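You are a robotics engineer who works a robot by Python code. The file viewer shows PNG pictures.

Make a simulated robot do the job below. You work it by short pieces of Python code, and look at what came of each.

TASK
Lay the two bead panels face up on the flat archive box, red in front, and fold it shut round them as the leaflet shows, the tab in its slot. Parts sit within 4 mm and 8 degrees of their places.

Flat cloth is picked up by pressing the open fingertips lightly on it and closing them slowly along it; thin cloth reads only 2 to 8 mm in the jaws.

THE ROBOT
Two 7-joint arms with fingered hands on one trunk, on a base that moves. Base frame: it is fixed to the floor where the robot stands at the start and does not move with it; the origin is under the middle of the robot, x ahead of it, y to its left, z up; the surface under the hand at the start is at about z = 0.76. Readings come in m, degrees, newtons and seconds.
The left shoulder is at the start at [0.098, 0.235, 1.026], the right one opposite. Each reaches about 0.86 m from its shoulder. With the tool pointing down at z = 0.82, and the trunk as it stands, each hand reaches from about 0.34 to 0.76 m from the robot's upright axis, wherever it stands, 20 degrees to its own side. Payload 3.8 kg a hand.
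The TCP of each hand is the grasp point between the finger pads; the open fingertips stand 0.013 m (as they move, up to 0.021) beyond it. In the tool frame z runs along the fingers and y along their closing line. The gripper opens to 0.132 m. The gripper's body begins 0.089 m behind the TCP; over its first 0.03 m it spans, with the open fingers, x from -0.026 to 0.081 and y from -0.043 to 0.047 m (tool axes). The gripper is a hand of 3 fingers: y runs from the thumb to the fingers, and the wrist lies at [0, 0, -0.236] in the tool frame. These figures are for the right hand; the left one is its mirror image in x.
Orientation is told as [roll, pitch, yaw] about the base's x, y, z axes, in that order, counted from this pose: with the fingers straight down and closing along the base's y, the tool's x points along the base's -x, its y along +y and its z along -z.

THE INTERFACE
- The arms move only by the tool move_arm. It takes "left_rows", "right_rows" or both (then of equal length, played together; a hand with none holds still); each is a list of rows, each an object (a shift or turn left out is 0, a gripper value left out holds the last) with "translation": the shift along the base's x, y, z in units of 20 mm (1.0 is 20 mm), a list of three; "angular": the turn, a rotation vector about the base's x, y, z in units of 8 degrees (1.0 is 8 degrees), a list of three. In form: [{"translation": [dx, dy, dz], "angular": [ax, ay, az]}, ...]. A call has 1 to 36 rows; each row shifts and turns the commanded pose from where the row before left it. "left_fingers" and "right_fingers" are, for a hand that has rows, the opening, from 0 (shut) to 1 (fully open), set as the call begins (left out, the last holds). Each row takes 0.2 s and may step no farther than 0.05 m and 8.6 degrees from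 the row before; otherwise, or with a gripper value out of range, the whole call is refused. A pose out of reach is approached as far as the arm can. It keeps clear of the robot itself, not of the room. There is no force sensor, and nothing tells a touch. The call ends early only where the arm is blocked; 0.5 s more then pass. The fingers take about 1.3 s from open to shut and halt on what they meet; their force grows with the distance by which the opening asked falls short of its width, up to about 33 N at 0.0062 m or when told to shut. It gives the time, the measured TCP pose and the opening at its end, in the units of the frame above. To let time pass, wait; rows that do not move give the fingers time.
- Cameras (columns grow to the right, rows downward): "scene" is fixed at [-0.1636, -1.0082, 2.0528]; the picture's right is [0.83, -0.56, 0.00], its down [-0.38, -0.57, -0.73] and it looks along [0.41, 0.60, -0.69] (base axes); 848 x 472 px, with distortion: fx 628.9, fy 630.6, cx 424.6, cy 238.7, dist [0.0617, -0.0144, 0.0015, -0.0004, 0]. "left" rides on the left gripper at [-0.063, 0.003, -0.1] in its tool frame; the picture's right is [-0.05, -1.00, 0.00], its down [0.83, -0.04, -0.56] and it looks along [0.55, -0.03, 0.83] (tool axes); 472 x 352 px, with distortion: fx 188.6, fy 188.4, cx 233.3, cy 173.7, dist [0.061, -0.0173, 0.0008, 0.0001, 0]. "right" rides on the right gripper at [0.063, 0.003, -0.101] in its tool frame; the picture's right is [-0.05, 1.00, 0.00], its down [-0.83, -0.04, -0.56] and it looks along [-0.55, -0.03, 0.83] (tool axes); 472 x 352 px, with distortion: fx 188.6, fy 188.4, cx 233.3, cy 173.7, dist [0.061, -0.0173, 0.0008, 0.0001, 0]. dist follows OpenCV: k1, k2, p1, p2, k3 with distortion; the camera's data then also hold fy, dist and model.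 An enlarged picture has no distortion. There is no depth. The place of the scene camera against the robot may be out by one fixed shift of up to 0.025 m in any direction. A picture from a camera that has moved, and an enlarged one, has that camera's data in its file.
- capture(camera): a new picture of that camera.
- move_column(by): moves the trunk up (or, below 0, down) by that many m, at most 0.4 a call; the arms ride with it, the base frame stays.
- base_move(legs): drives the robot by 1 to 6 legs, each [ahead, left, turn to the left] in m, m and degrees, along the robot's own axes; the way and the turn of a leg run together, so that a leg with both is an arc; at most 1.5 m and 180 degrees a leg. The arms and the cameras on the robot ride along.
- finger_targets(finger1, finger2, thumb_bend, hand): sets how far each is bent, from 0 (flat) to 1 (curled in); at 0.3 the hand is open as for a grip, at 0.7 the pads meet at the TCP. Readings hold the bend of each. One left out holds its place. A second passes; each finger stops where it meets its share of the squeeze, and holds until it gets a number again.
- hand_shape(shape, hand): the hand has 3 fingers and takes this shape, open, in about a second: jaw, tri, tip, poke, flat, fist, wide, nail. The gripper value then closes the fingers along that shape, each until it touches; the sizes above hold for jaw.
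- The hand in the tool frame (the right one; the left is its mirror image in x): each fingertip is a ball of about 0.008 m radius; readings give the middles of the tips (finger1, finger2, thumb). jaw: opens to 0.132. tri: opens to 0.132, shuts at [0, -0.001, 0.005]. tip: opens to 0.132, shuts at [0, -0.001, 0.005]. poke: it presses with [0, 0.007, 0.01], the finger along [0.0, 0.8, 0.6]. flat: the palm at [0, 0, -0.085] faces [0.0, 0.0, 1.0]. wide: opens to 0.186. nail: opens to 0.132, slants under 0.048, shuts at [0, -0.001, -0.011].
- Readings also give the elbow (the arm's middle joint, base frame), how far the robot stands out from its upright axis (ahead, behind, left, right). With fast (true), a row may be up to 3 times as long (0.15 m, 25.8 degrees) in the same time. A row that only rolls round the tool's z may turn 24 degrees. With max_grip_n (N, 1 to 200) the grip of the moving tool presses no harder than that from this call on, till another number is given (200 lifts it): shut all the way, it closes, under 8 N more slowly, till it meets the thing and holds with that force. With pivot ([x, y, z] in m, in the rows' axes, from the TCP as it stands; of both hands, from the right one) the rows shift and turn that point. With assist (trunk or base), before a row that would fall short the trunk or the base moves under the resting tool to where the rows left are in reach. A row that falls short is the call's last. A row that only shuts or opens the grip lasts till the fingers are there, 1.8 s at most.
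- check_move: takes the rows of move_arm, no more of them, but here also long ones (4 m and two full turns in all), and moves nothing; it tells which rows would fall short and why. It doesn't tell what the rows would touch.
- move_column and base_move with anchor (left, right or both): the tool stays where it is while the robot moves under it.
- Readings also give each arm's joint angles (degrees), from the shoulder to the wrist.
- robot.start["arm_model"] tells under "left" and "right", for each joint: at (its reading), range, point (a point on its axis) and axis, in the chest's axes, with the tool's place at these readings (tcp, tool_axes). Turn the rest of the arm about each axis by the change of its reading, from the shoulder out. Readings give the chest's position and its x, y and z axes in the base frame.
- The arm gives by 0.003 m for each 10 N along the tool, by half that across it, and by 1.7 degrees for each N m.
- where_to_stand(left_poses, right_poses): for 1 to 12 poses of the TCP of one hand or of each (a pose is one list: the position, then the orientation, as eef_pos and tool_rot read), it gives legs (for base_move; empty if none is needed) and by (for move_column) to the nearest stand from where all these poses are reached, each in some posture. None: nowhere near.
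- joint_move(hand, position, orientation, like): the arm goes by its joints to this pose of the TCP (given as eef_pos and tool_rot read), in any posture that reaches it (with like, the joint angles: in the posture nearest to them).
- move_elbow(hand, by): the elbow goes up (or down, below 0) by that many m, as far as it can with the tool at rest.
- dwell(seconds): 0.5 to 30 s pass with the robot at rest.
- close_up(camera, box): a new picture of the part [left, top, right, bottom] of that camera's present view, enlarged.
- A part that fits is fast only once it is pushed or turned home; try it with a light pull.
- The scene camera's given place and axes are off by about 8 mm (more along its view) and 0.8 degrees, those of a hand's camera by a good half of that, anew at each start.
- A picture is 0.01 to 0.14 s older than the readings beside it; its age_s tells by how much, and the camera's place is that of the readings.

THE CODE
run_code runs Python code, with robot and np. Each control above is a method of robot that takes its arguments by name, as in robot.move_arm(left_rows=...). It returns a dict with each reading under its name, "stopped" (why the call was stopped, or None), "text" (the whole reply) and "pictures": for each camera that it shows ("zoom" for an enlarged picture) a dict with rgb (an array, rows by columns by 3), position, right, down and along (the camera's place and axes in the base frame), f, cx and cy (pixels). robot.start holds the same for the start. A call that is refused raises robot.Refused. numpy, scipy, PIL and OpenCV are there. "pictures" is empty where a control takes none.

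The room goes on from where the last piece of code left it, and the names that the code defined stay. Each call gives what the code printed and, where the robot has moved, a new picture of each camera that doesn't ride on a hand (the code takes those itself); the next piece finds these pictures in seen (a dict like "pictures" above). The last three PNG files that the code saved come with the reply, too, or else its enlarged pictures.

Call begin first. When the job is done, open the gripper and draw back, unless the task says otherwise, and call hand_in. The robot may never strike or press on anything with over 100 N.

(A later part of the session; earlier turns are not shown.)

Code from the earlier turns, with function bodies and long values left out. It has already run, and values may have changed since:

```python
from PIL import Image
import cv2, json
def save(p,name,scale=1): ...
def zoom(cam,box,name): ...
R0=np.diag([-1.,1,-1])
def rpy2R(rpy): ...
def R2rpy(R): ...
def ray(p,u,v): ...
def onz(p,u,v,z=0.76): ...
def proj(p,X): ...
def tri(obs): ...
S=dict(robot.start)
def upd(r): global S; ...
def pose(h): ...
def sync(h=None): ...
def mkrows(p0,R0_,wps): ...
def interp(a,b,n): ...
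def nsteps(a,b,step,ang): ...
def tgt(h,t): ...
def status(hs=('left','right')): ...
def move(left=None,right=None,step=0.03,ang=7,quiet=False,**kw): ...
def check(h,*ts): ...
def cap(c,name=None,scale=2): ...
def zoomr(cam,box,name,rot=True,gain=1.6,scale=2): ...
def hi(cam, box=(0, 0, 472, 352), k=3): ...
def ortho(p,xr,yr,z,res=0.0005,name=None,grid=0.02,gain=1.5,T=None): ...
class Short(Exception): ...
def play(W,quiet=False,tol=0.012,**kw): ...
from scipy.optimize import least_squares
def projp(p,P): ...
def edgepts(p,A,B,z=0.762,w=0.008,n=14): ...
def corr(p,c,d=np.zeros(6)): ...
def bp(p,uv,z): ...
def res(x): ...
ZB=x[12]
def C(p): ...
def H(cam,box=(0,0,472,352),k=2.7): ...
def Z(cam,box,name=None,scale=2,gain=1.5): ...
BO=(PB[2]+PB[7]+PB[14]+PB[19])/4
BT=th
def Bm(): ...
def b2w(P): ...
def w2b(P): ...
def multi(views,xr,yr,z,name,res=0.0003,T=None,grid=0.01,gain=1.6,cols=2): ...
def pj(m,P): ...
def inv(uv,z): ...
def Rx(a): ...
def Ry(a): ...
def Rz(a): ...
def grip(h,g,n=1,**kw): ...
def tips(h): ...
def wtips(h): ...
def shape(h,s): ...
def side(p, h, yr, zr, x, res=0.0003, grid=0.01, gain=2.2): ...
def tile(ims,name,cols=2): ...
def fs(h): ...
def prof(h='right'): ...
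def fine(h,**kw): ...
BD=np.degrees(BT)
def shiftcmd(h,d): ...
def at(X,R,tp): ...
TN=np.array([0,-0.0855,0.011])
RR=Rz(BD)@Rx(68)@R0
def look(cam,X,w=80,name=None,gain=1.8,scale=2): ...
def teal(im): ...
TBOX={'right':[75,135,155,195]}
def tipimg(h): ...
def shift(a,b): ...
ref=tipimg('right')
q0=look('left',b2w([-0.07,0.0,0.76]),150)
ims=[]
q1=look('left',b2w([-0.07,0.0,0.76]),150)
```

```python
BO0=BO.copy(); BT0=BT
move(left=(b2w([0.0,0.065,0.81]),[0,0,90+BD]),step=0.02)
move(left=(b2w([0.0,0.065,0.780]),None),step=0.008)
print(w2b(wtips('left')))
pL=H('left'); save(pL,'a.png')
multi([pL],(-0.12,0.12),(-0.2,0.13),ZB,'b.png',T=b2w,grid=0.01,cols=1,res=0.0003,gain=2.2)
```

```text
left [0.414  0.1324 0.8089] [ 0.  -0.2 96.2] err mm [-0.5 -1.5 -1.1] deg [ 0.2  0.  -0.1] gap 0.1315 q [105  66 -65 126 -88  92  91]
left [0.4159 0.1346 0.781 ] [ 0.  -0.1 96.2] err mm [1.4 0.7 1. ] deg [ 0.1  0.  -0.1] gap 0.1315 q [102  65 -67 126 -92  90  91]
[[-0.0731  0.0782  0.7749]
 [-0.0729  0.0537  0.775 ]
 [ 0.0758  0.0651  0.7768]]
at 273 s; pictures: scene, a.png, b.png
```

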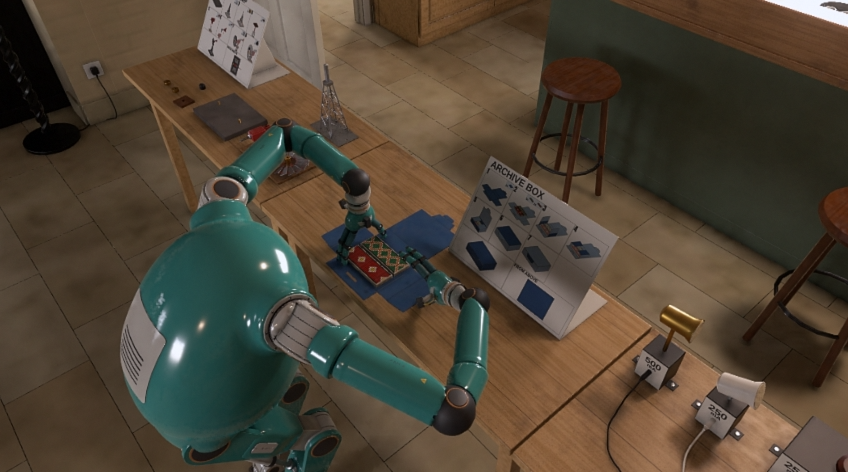

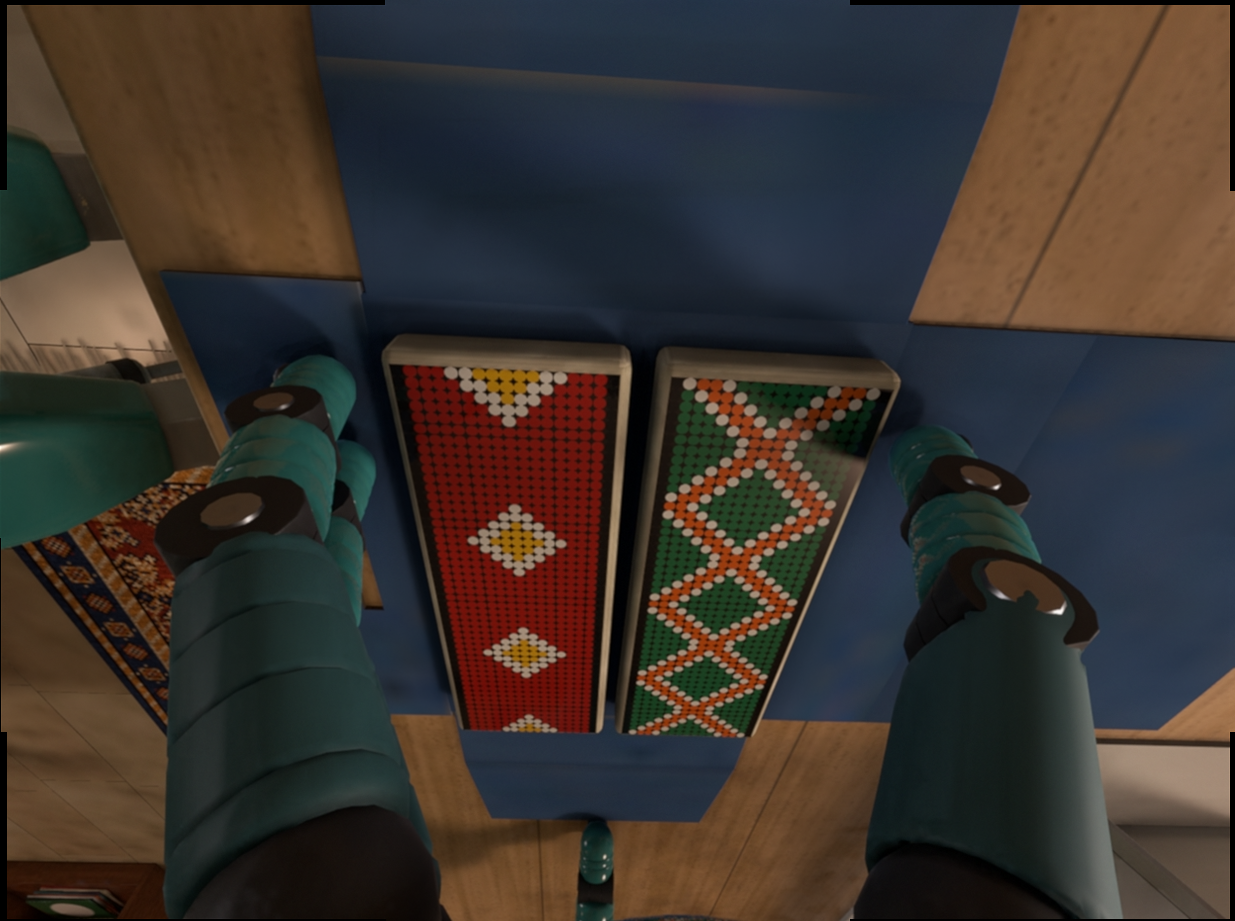

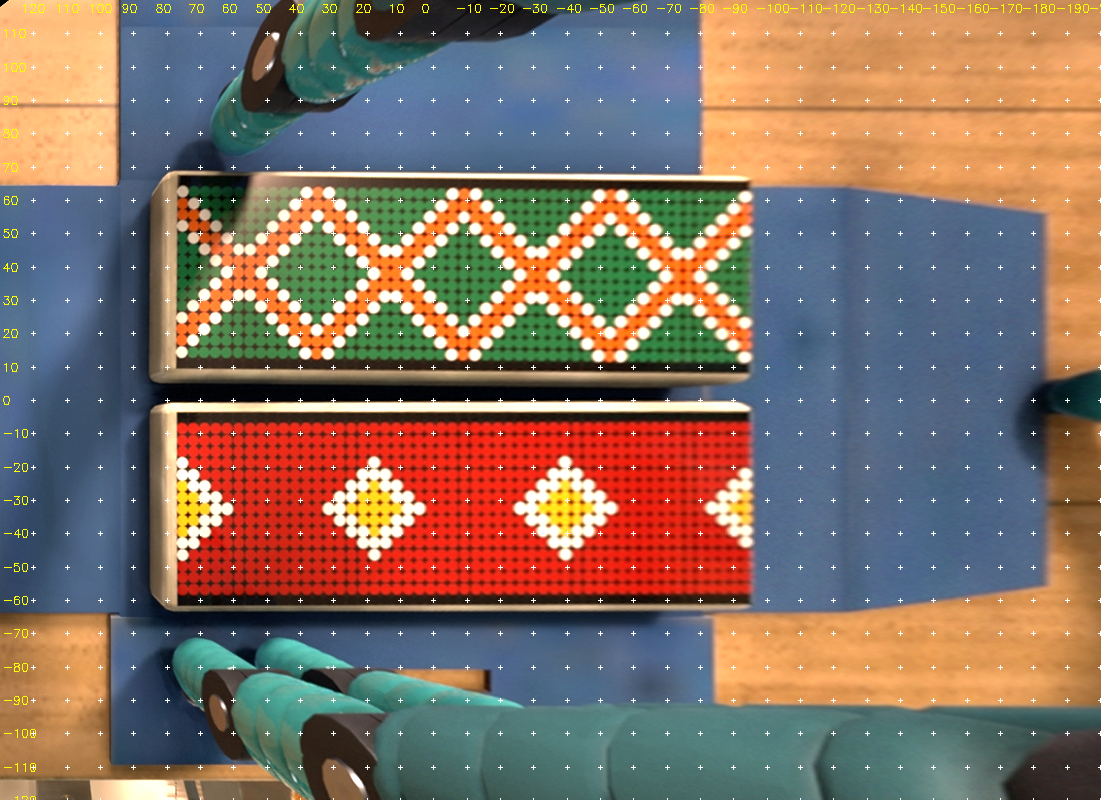

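```python
move(left=(b2w([0.0,0.065,0.7725]),None),step=0.003); fs('left')
ims=[];ims2=[]
def snap():
    p=tipimg('right'); s=shift(ref['rgb'],p['rgb']); P,R=pose('right')
    print(np.round(s,1),np.round(w2b(P+R@TN)*1000,1),S['right_tool_rot'],np.round(tips('right')[2]*1000,1))
    ims.append(p['rgb']); ims2.append(Z('left',[185,280,265,340])['rgb'])
def show(n=6):
    tile([np.clip(i*1.8,0,255).astype(np.uint8) for i in ims[-n:]],'a.png',3)
    tile([np.clip(i*2.2,0,255).astype(np.uint8) for i in ims2[-n:]],'b.png',3)
snap()
for v,z in [(-0.183,0.7572),(-0.181,0.7572),(-0.1805,0.760),(-0.180,0.763),(-0.180,0.766)]:
    move(right=at(b2w([0,v,z]),RR,TN),step=0.001,quiet=True); snap()
show()
```

```text
left [0.4142 0.1342 0.7736] [ 0.1 -0.1 96.2] err mm [-0.3  0.3  1.1] deg [ 0.1  0.1 -0.1] gap 0.1315 q [101  64 -68 126 -93  89  90]
left jaw 0.1315 [0.3, 0.3, 0.3] [[-11.9, 73.9, 4.3], [11.9, 74.3, 6.0], [0.3, -74.4, 4.2]]
[-6.2  2.7] [   1.3 -184.9  758.1] [67.9, -0.3, 6.5] [  0.7 -75.3   4.1]
[ 1.5 -1.3] [   0.3 -184.5  758.5] [67.4, -0.4, 6.5] [ -0.3 -75.8   3.8]
[-11.9   3.7] [   0.3 -184.3  758.7] [67.1, -0.2, 6.3] [ -0.3 -75.8   3.8]
[-19.6   5.6] [   0.5 -183.7  759.9] [67.1, -0.3, 6.5] [  0.  -77.    2.7]
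[ 1.5 -1. ] [   0.  -184.5  761.8] [67.1, -0.3, 6.5] [ -0.1 -75.1   4. ]
[ 3.4 -1.3] [   0.4 -183.7  765.2] [67.1, -0.2, 6.4] [ -0.1 -75.1   4. ]
at 279 s; pictures: scene, a.png, b.png
```

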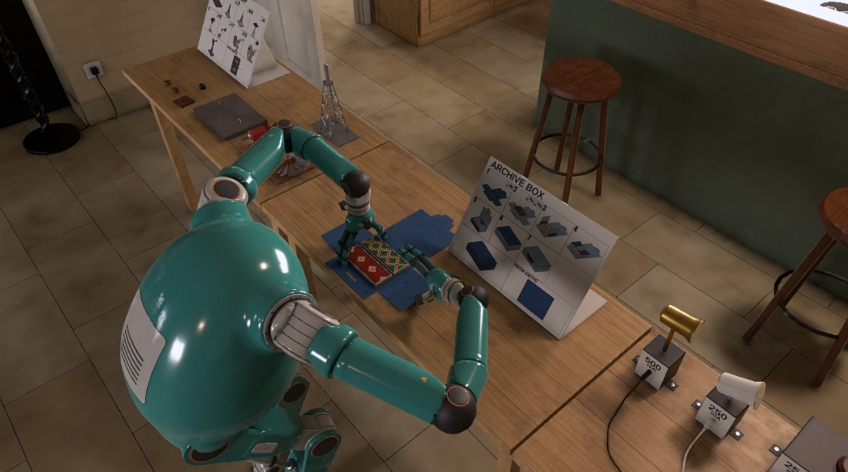

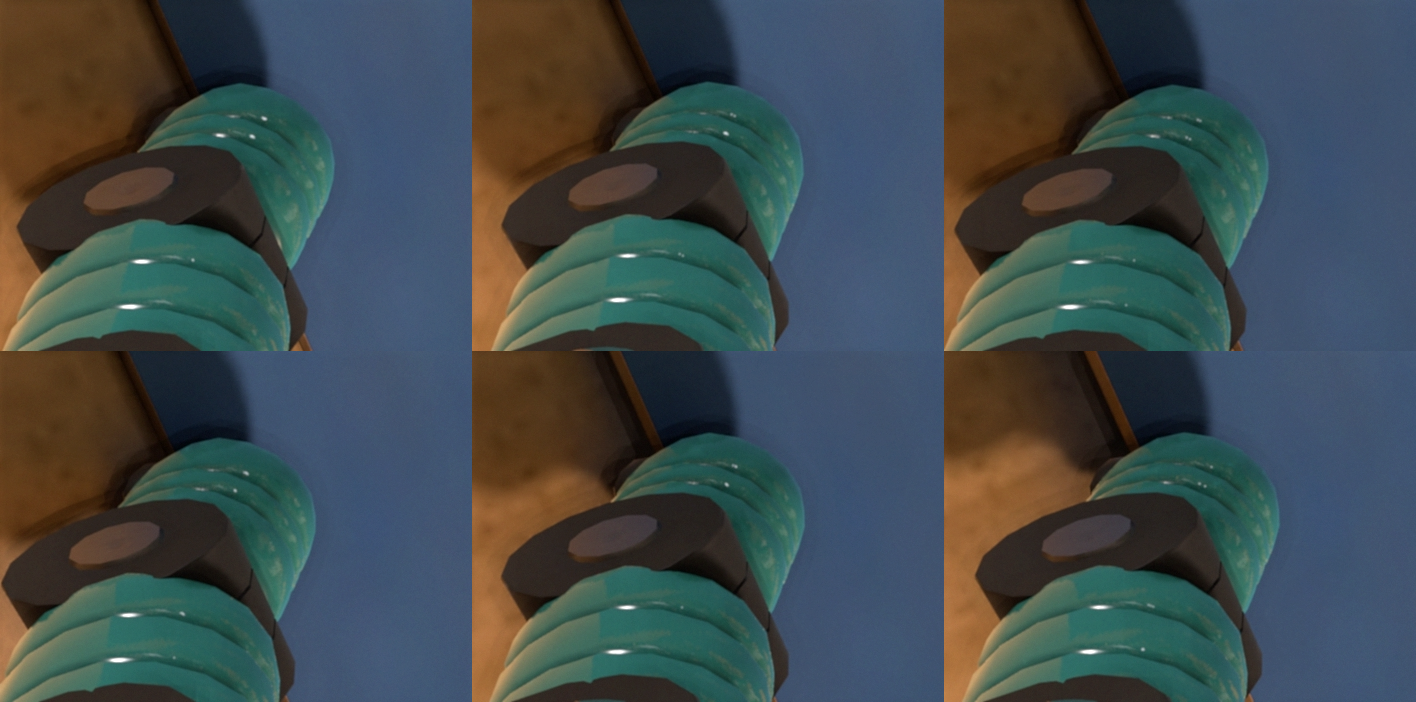

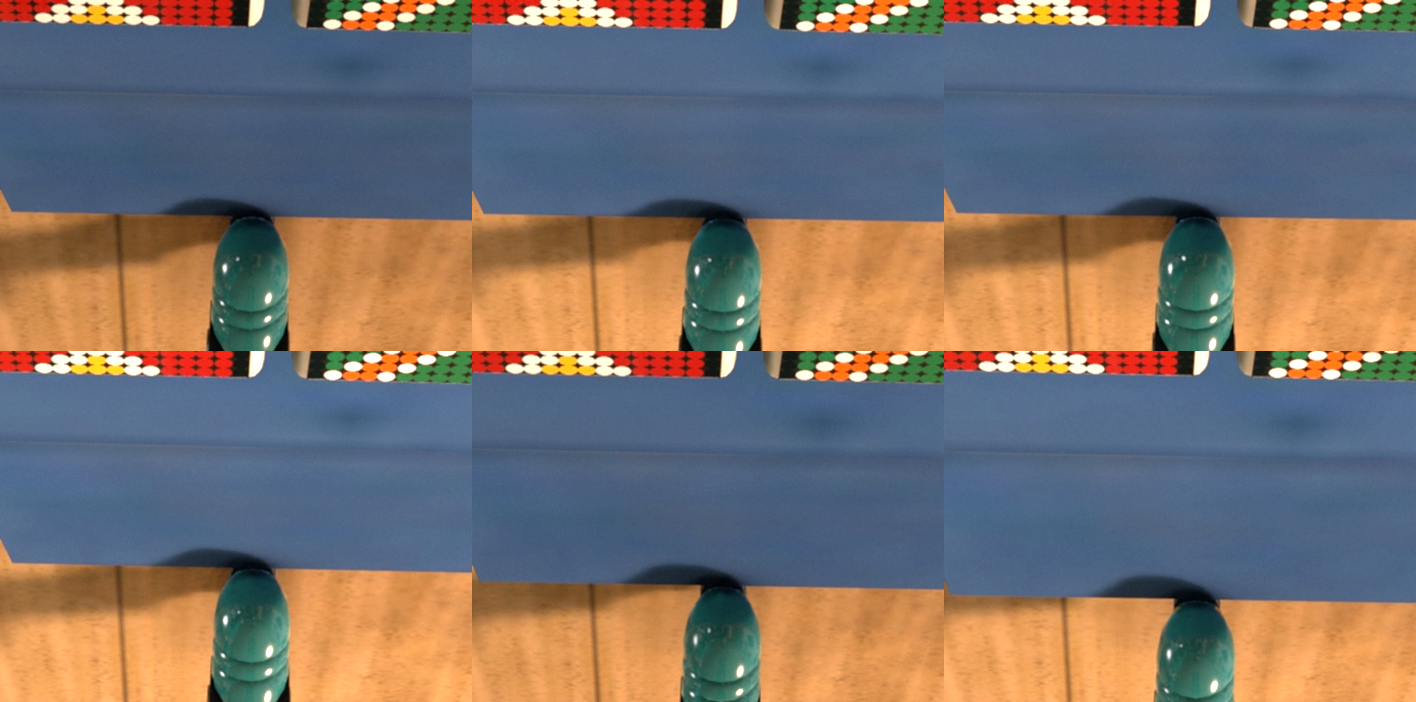

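```python
VH=-0.081; ZH=0.7595
def arc(th,r): return b2w([0,VH-r*np.cos(np.radians(th)),ZH+r*np.sin(np.radians(th))])
ims=[];ims2=[]
def snap():
    p=tipimg('right'); P,R=pose('right')
    print(np.round(w2b(P+R@TN)*1000,1),S['right_tool_rot'],np.round(tips('right')[2]*1000,1))
    ims.append(Z('right',[60,30,260,180])['rgb']); ims2.append(Z('left',[165,255,295,352])['rgb'])
for th,r_,tl in [(7,0.1000,68),(11,0.1005,70),(15,0.1005,72)]:
    R=Rz(BD)@Rx(tl)@R0
    move(right=at(arc(th,r_),R,TN),step=0.002,ang=1,quiet=True); snap()
show(3)
```

```text
[   0.1 -182.1  770.8] [67.4, -0.3, 6.5] [ -0.1 -75.1   4. ]
[   0.7 -183.4  777.5] [69.5, -0.2, 6.3] [ -0.9 -74.2   5.1]
[   0.3 -178.7  785.4] [71.8, -0.4, 6.2] [ -0.2 -73.    4.9]
at 283 s; pictures: scene, a.png, b.png
```

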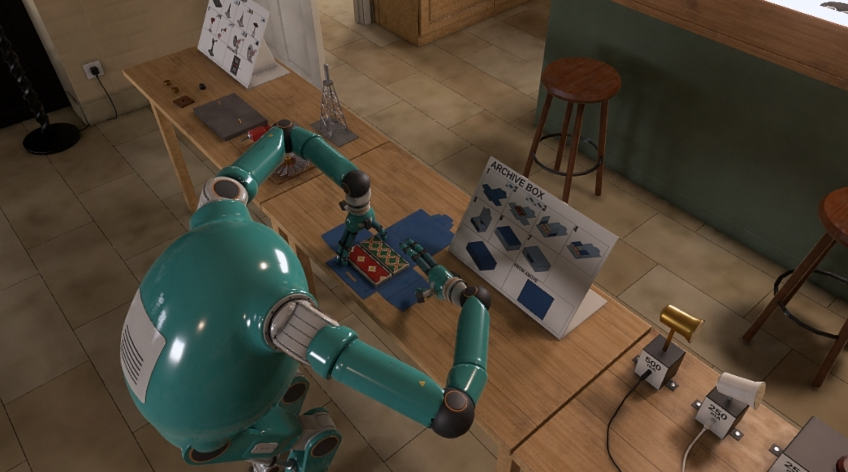

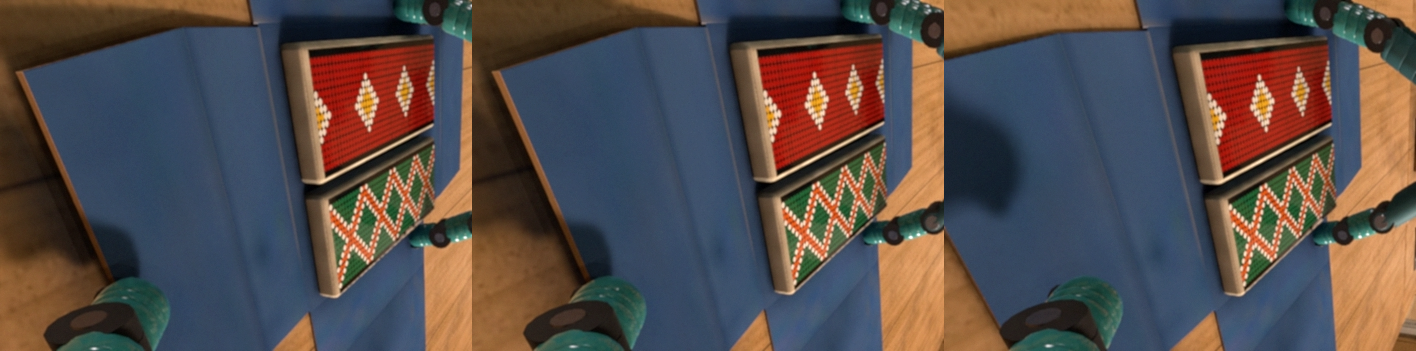

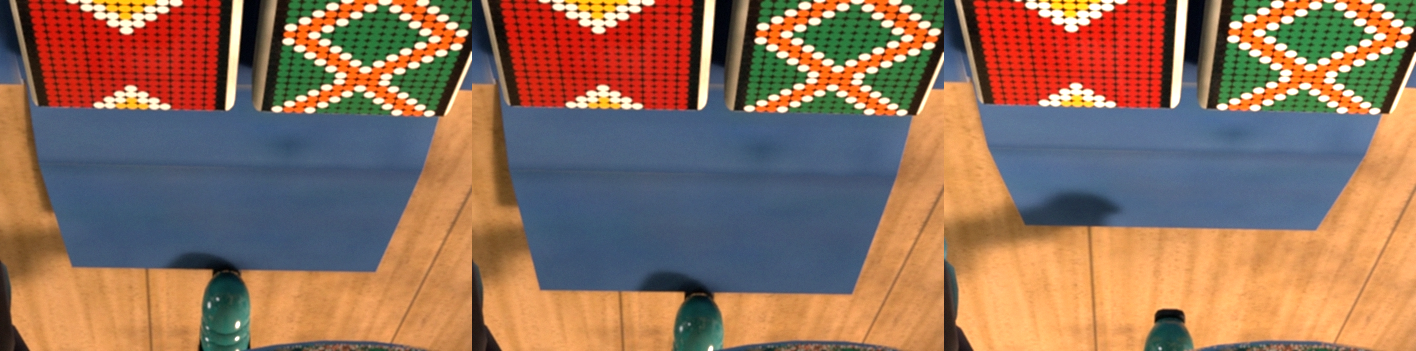

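```python
move(right=at(b2w([0,-0.205,0.785]),RR,TN),step=0.01)
move(right=at(b2w([0,-0.205,0.765]),RR,TN),step=0.01)
upd(robot.dwell(seconds=1))
p=Z('right',[60,30,200,134],'a.png',gain=1.8)
pL=H('left')
multi([pL],(-0.12,0.12),(-0.2,0.13),ZB,'b.png',T=b2w,grid=0.01,cols=1,res=0.0003,gain=2.2)
```

```text
right [ 0.44   -0.1132  0.8685] [68.2 -0.2  6.1] err mm [-1.7 -0.4  0.1] deg [ 0.2 -0.2 -0.2] gap 0.1317 q [ 64  82 -37 113 146 -52 -76]
right [ 0.4409 -0.113   0.8479] [68.2 -0.2  6.2] err mm [-0.8 -0.2 -0.5] deg [ 0.2 -0.2 -0.1] gap 0.1317 q [ 62  80 -38 112 144 -52 -78]
at 286 s; pictures: scene, a.png, b.png
```

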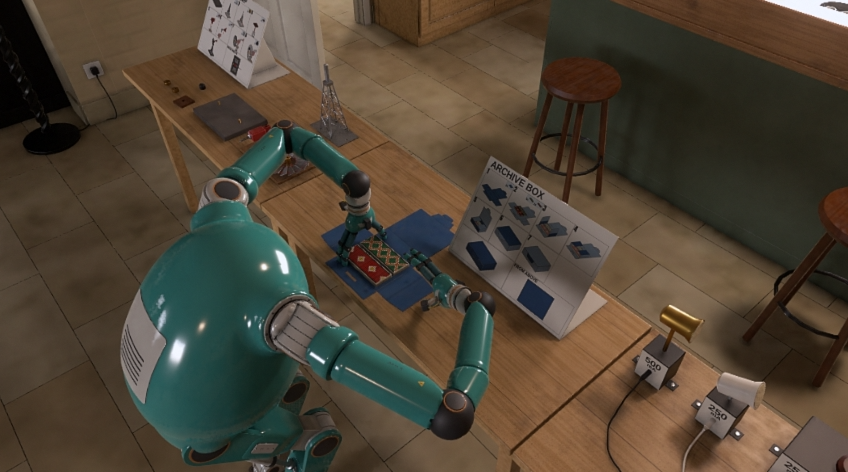

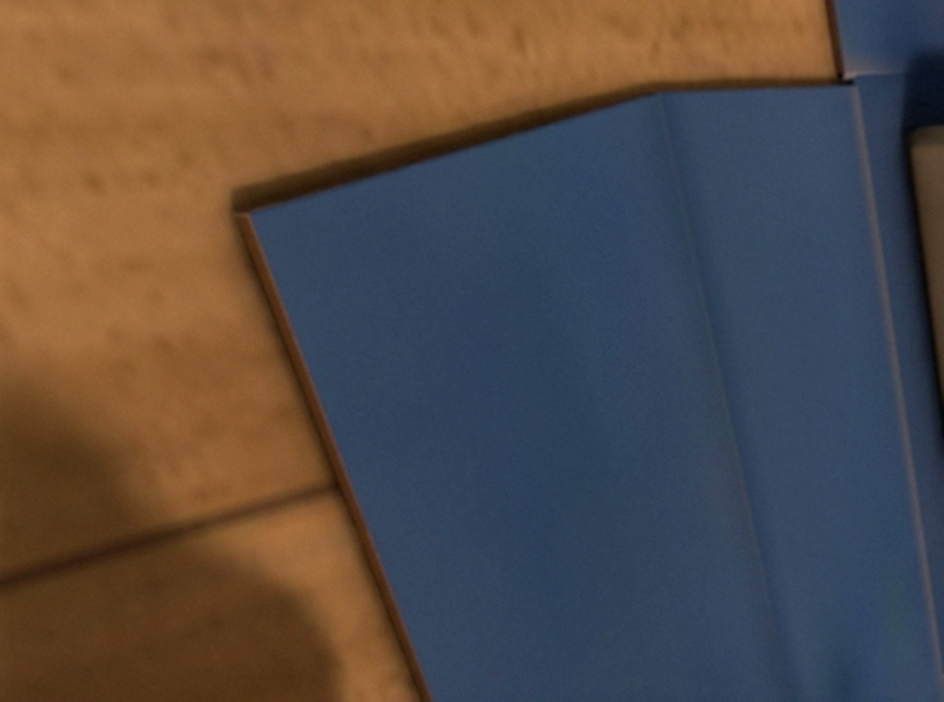

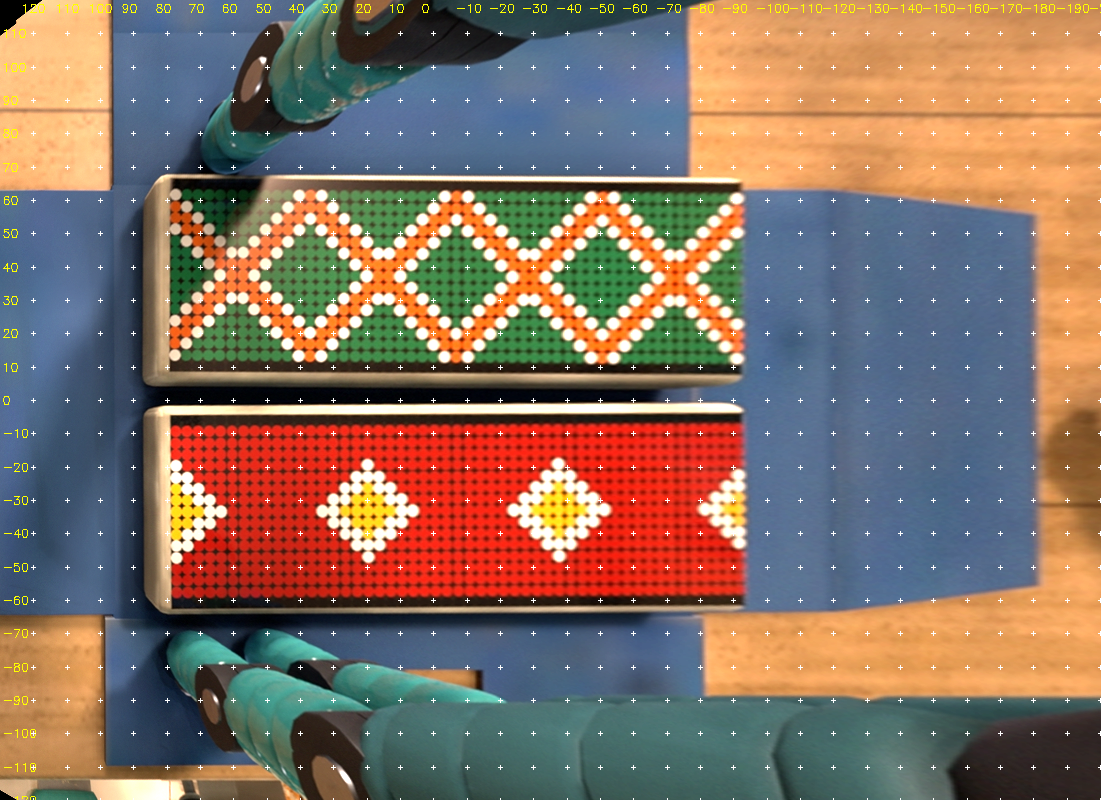

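```python
move(left=(b2w([0.0,0.065,0.7705]),None),step=0.001); fs('left')
ims=[];ims2=[]
move(right=at(b2w([0,-0.190,0.7580]),RR,TN),step=0.003,quiet=True); snap()
for v in [-0.183,-0.180,-0.178,-0.176]:
    move(right=at(b2w([0,v,0.7578]),RR,TN),step=0.002,quiet=True); snap()
show(5)
```

```text
left [0.4146 0.1339 0.7727] [ 0.1  0.1 96.1] err mm [ 0.1 -0.   2.2] deg [-0.1  0.1 -0.2] gap 0.1313 q [102  65 -67 126 -93  90  91]
left jaw 0.1313 [0.3, 0.3, 0.3] [[-12.2, 73.4, 4.7], [12.6, 73.5, 4.6], [-0.2, -74.5, 3.6]]
[  -0.4 -189.7  758.4] [68.2, -0.2, 6.2] [ -0.1 -74.7   5. ]
[  -0.7 -184.2  758.7] [68.1, -0.1, 6.2] [  0.1 -75.    3.8]
[  -0.9 -182.3  758.4] [67.7, -0.1, 6.3] [ -0.6 -75.8   4.2]
[  -0.9 -180.7  759.2] [67.4, 0.1, 6.2] [  0.5 -77.1   3.3]
[  -0.7 -181.2  759. ] [66.9, 0.1, 6.2] [ -0.2 -76.3   3.7]
at 292 s; pictures: scene, a.png, b.png
```

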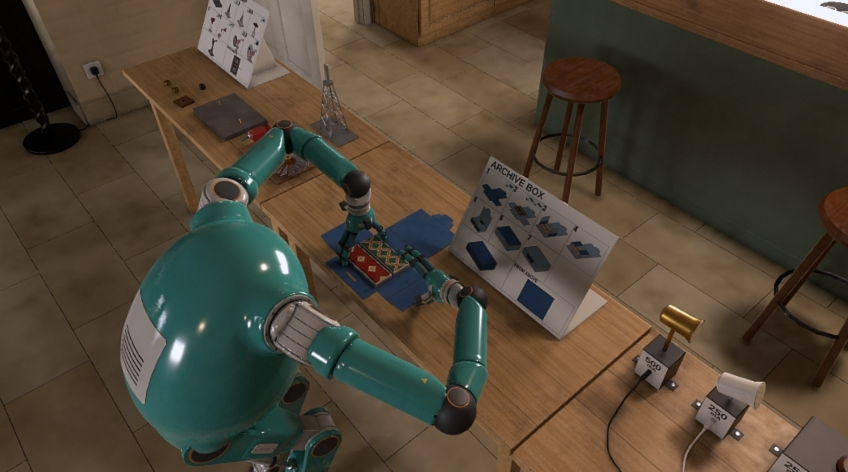

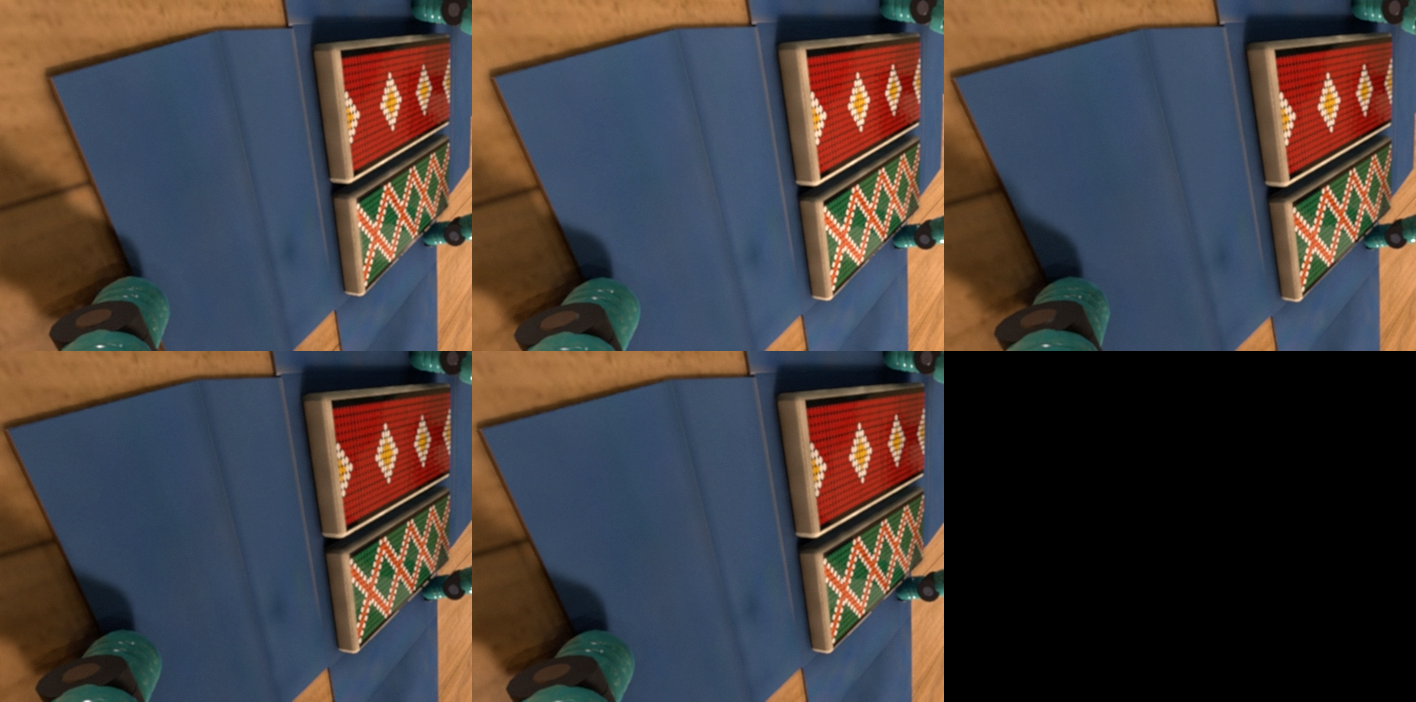

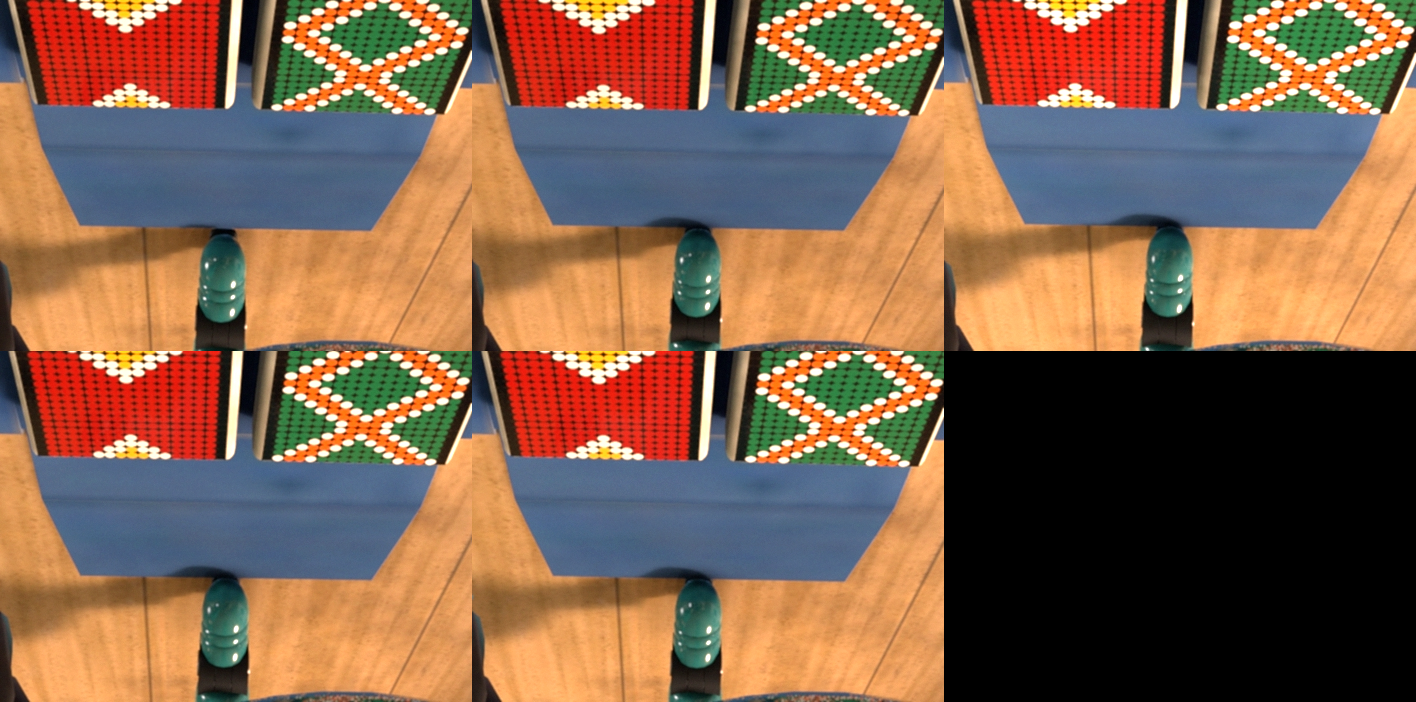

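```python
VH=-0.0785
ims=[];ims2=[]
w=[at(arc(th,0.0975),RR,TN) for th in np.r_[0,2,4,np.arange(7,36,3.5)]]
play({'right':w}); snap()
pL=cap('left','c.png'); cap('right','d.png')
show(1)
```

```text
right [ 0.4352 -0.0664  0.898 ] [68.1  0.   6.2] err mm [-1.4  0.  -0.8] deg [ 0.1  0.  -0.1] gap 0.1315 q [ 71  78 -40 117 139 -48 -64]
[  -1.4 -158.1  814.6] [68.1, 0.0, 6.2] [  0.2 -75.    3.8]
at 295 s; pictures: scene, d.png, a.png, b.png
```

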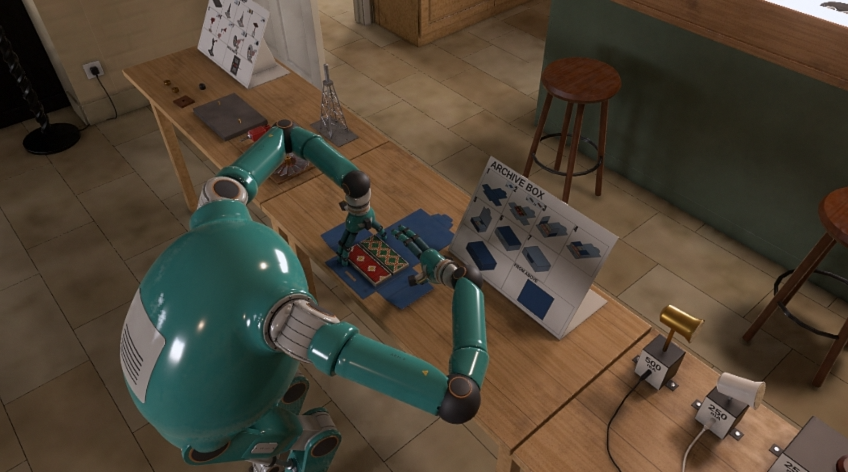

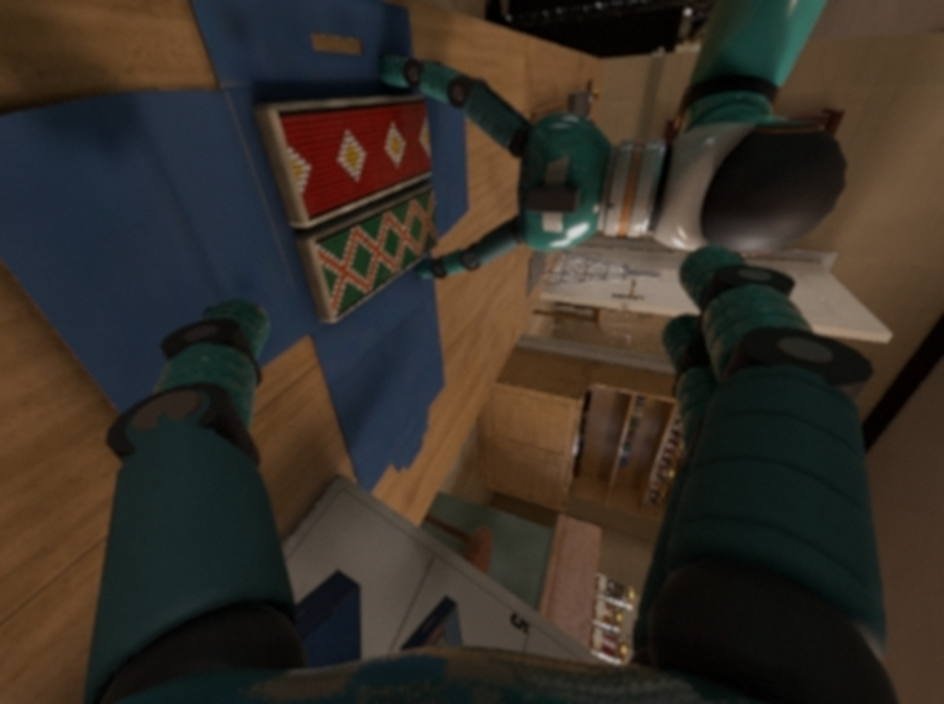

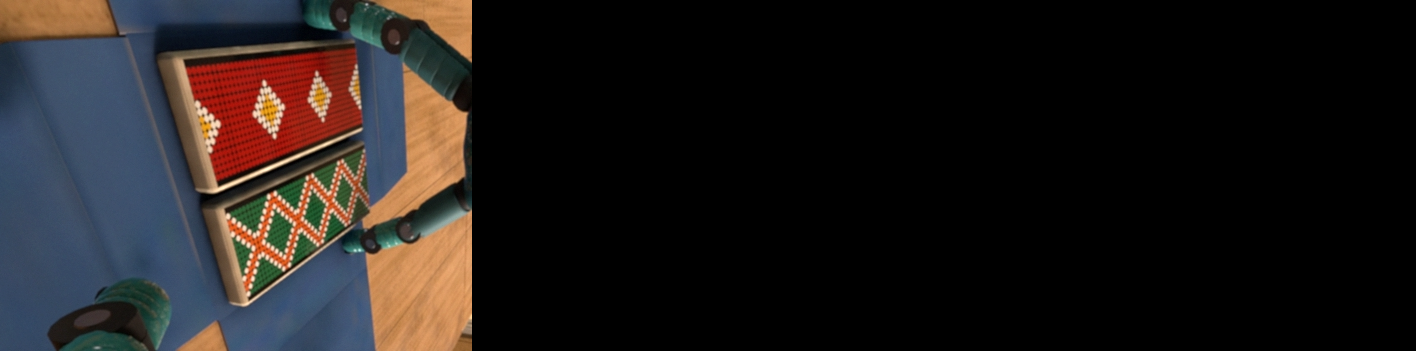

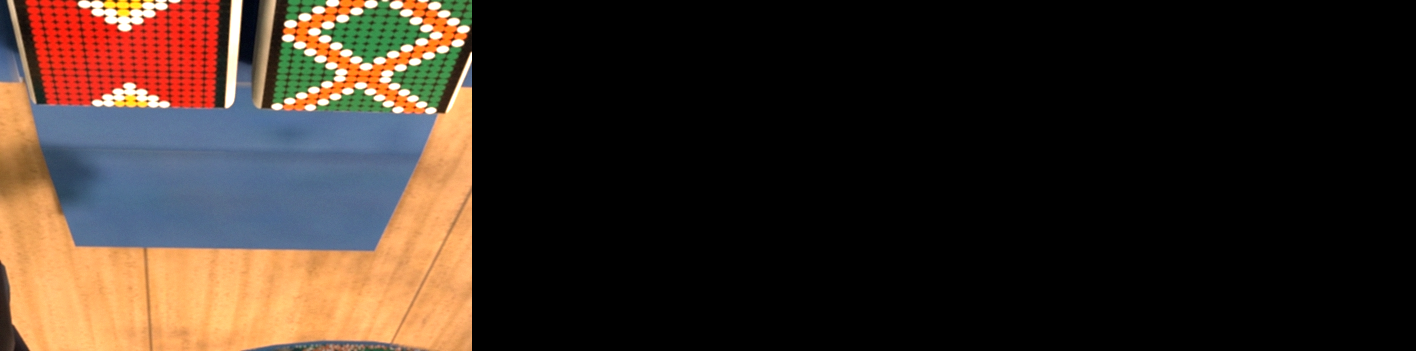

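```python
move(right=at(b2w([0,-0.205,0.81]),RR,TN),step=0.015)
move(right=at(b2w([0,-0.205,0.762]),RR,TN),step=0.01)
upd(robot.dwell(seconds=1))
pR=H('right'); save(pR,'a.png')
pL=H('left'); save(pL,'b.png')
```

```text
right [ 0.4395 -0.1136  0.8947] [68.2 -0.1  6.3] err mm [-2.2 -0.8  1.3] deg [ 0.2 -0.1  0. ] gap 0.1316 q [ 65  83 -35 114 146 -53 -73]
right [ 0.4408 -0.1125  0.8436] [68.2 -0.1  6.3] err mm [-0.9  0.3 -1.8] deg [ 0.2 -0.1  0. ] gap 0.1316 q [ 62  80 -38 112 144 -52 -78]
at 299 s; pictures: scene, a.png, b.png
```

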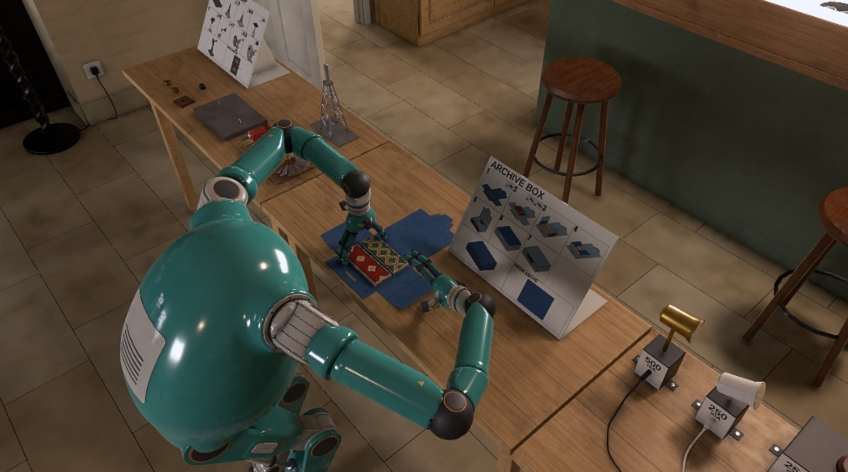

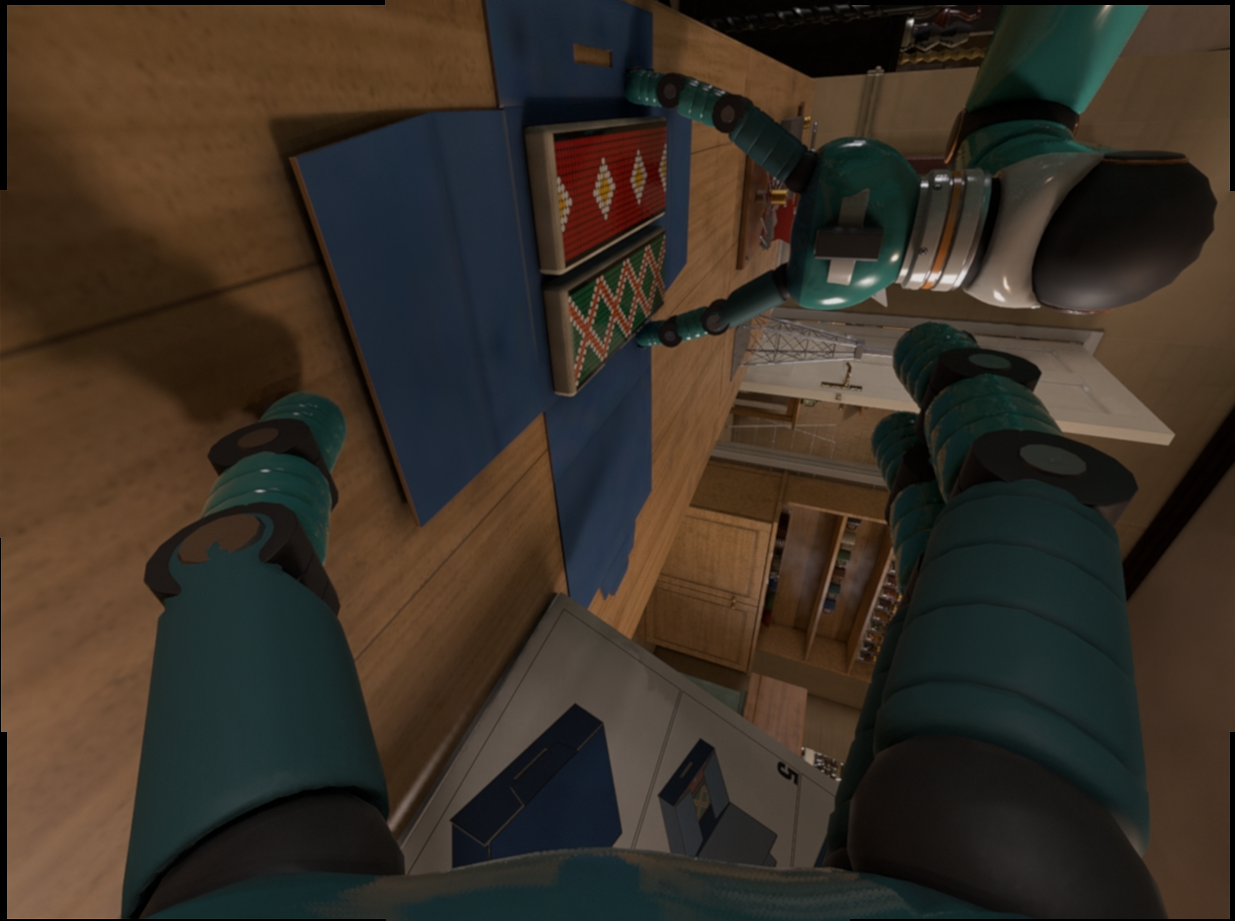

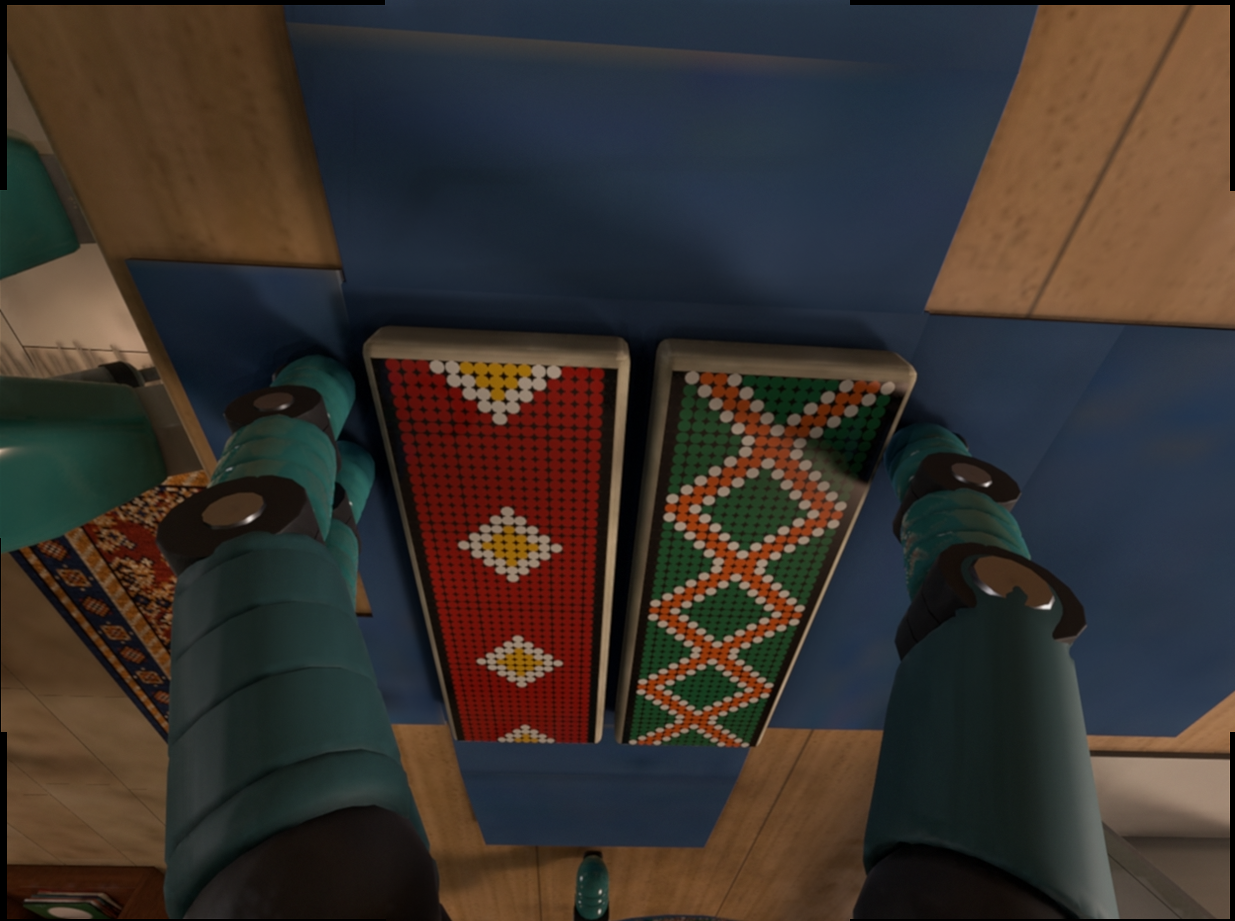

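```python
def T3(obs):
    X,e=tri(obs); return np.round(w2b(X)*1000,1),e
print(T3([(pR,298,160),(pL,486,844)]),T3([(pR,422,524),(pL,705,847)]))
print(T3([(pR,432,113),(pL,465,771)]),T3([(pR,546,412),(pL,757,729)]))
for uv in [(128,260),(341,269),(927,311)]: print(np.round(w2b(bp(pL,uv,ZB))*1000,1))
# box model: returns named polygons in the box frame (m)
def model(a):
    g=lambda k:np.radians(a.get(k,0)); out={}; z0=0.7602
    out['base']=np.array([(-65,87.5,0),(65.5,87.5,0),(65.5,-87.5,0),(-65,-87.5,0)])
    for n,s in(('L',1),('R',-1)):
        t1=g(n+'w'); t2=t1+g(n+'f'); p1=np.array([87.5+43.5*np.cos(t1),43.5*np.sin(t1)]); p2=p1+59.6*np.array([np.cos(t2),np.sin(t2)])
        out[n+'w']=np.array([(-64,s*87.5,0),(64,s*87.5,0),(64,s*p1[0],p1[1]),(-64,s*p1[0],p1[1])])
        out[n+'f']=np.array([(-64,s*p1[0],p1[1]),(64,s*p1[0],p1[1]),(56,s*p2[0],p2[1]),(-56,s*p2[0],p2[1])])
    t=g('F'); f=lambda r,v:(-65-r*np.cos(t),v,r*np.sin(t))
    out['F']=np.array([f(0,90.4),f(0,-90.4),f(44.4,-90.4),f(44.4,90.4)]); out['slot']=np.array([f(16,23.5),f(16,-23.5),f(23,-23.5),f(23,23.5)])
    p=np.array([65.5,0]); t=0
    for n,L,w0,w1 in(('B',46,87.5,87.5),('lid',133.5,87.5,87.5),('lip',26,41.5,33.5),('tab',14,20.5,16)):
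        t+=g(n); q=p+L*np.array([np.cos(t),np.sin(t)])
        out[n]=np.array([(p[0],w0,p[1]),(p[0],-w0,p[1]),(q[0],-w1,q[1]),(q[0],w1,q[1])]); p=q
    c,s=np.cos(g('yaw')),np.sin(g('yaw')); M=np.array([[c,-s,0],[s,c,0],[0,0,1]])
    return {k:(v@M.T+[a.get('du',0),a.get('dv',0),0])/1000+[0,0,z0] for k,v in out.items()}
def overlay(p,a,name=None,gain=1.7,keys=None,scale=1):
    im=np.clip(p['rgb']*float(gain),0,255).astype(np.uint8)
    if scale!=1: im=cv2.resize(im,None,fx=scale,fy=scale,interpolation=cv2.INTER_CUBIC)
    for k,v in model(a).items():
        if keys and k not in keys: continue
        W=b2w(v)
        if ((W-p['position'])@p['along']).min()<0.01: continue
        uv=(proj(p,W)+0.5)*scale-0.5; cv2.polylines(im,[np.round(uv*16).astype(np.int32)],True,(255,255,0),1,cv2.LINE_AA,4)
    if name: Image.fromarray(im).save(name)
    return im
def fit(a,free,obs):
    def f(x):
        b=dict(a); b.update(zip(free,x)); m=model(b)
        return np.concatenate([proj(p,b2w(m[k][i]))[0]-uv for p,k,i,uv in obs])
    s=least_squares(f,[a.get(k,0) for k in free]); b=dict(a); b.update(zip(free,np.round(s.x,1).tolist())); print(b,'res',np.round(s.fun).astype(int)); return b
A=fit({},['du','dv','yaw','Rw','Rf'],[(pR,'Rf',3,(298,160)),(pL,'Rf',3,(486,844)),(pR,'Rf',2,(422,524)),(pL,'Rf',2,(705,847)),(pR,'Rf',0,(432,113)),(pL,'F',3,(128,260)),(pL,'Lw',1,(927,311)),(pR,'Rw',1,(546,412))])
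overlay(pR,A,'a.png');
```

```text
(array([ -54.7, -177.7,  766.9]), [array([-0.8, -4.2]), array([ 1.8, -0. ])]) (array([  56.8, -177.9,  767.3]), [array([-1.4, -1.5]), array([1.2, 1.2])])
(array([ -61.7, -117.9,  759.8]), [array([0., 1.]), array([-0.5,  0. ])]) (array([ 65.2, -77.5, 760.9]), [array([-2.5, -3.2]), array([4.5, 3.6])])
[[-107.7  101.2  760.8]]
[[-63.9 101.6 760.8]]
[[ 63.7  99.3 760.8]]
{'du': 1.2, 'dv': 11.4, 'yaw': 0.2, 'Rw': 1.3, 'Rf': 4.8} res [-3  0  3  3 -1  3  3  3 -1 -1 -2 -2  3  0 -2 -4]
at 299 s; pictures: a.png
```

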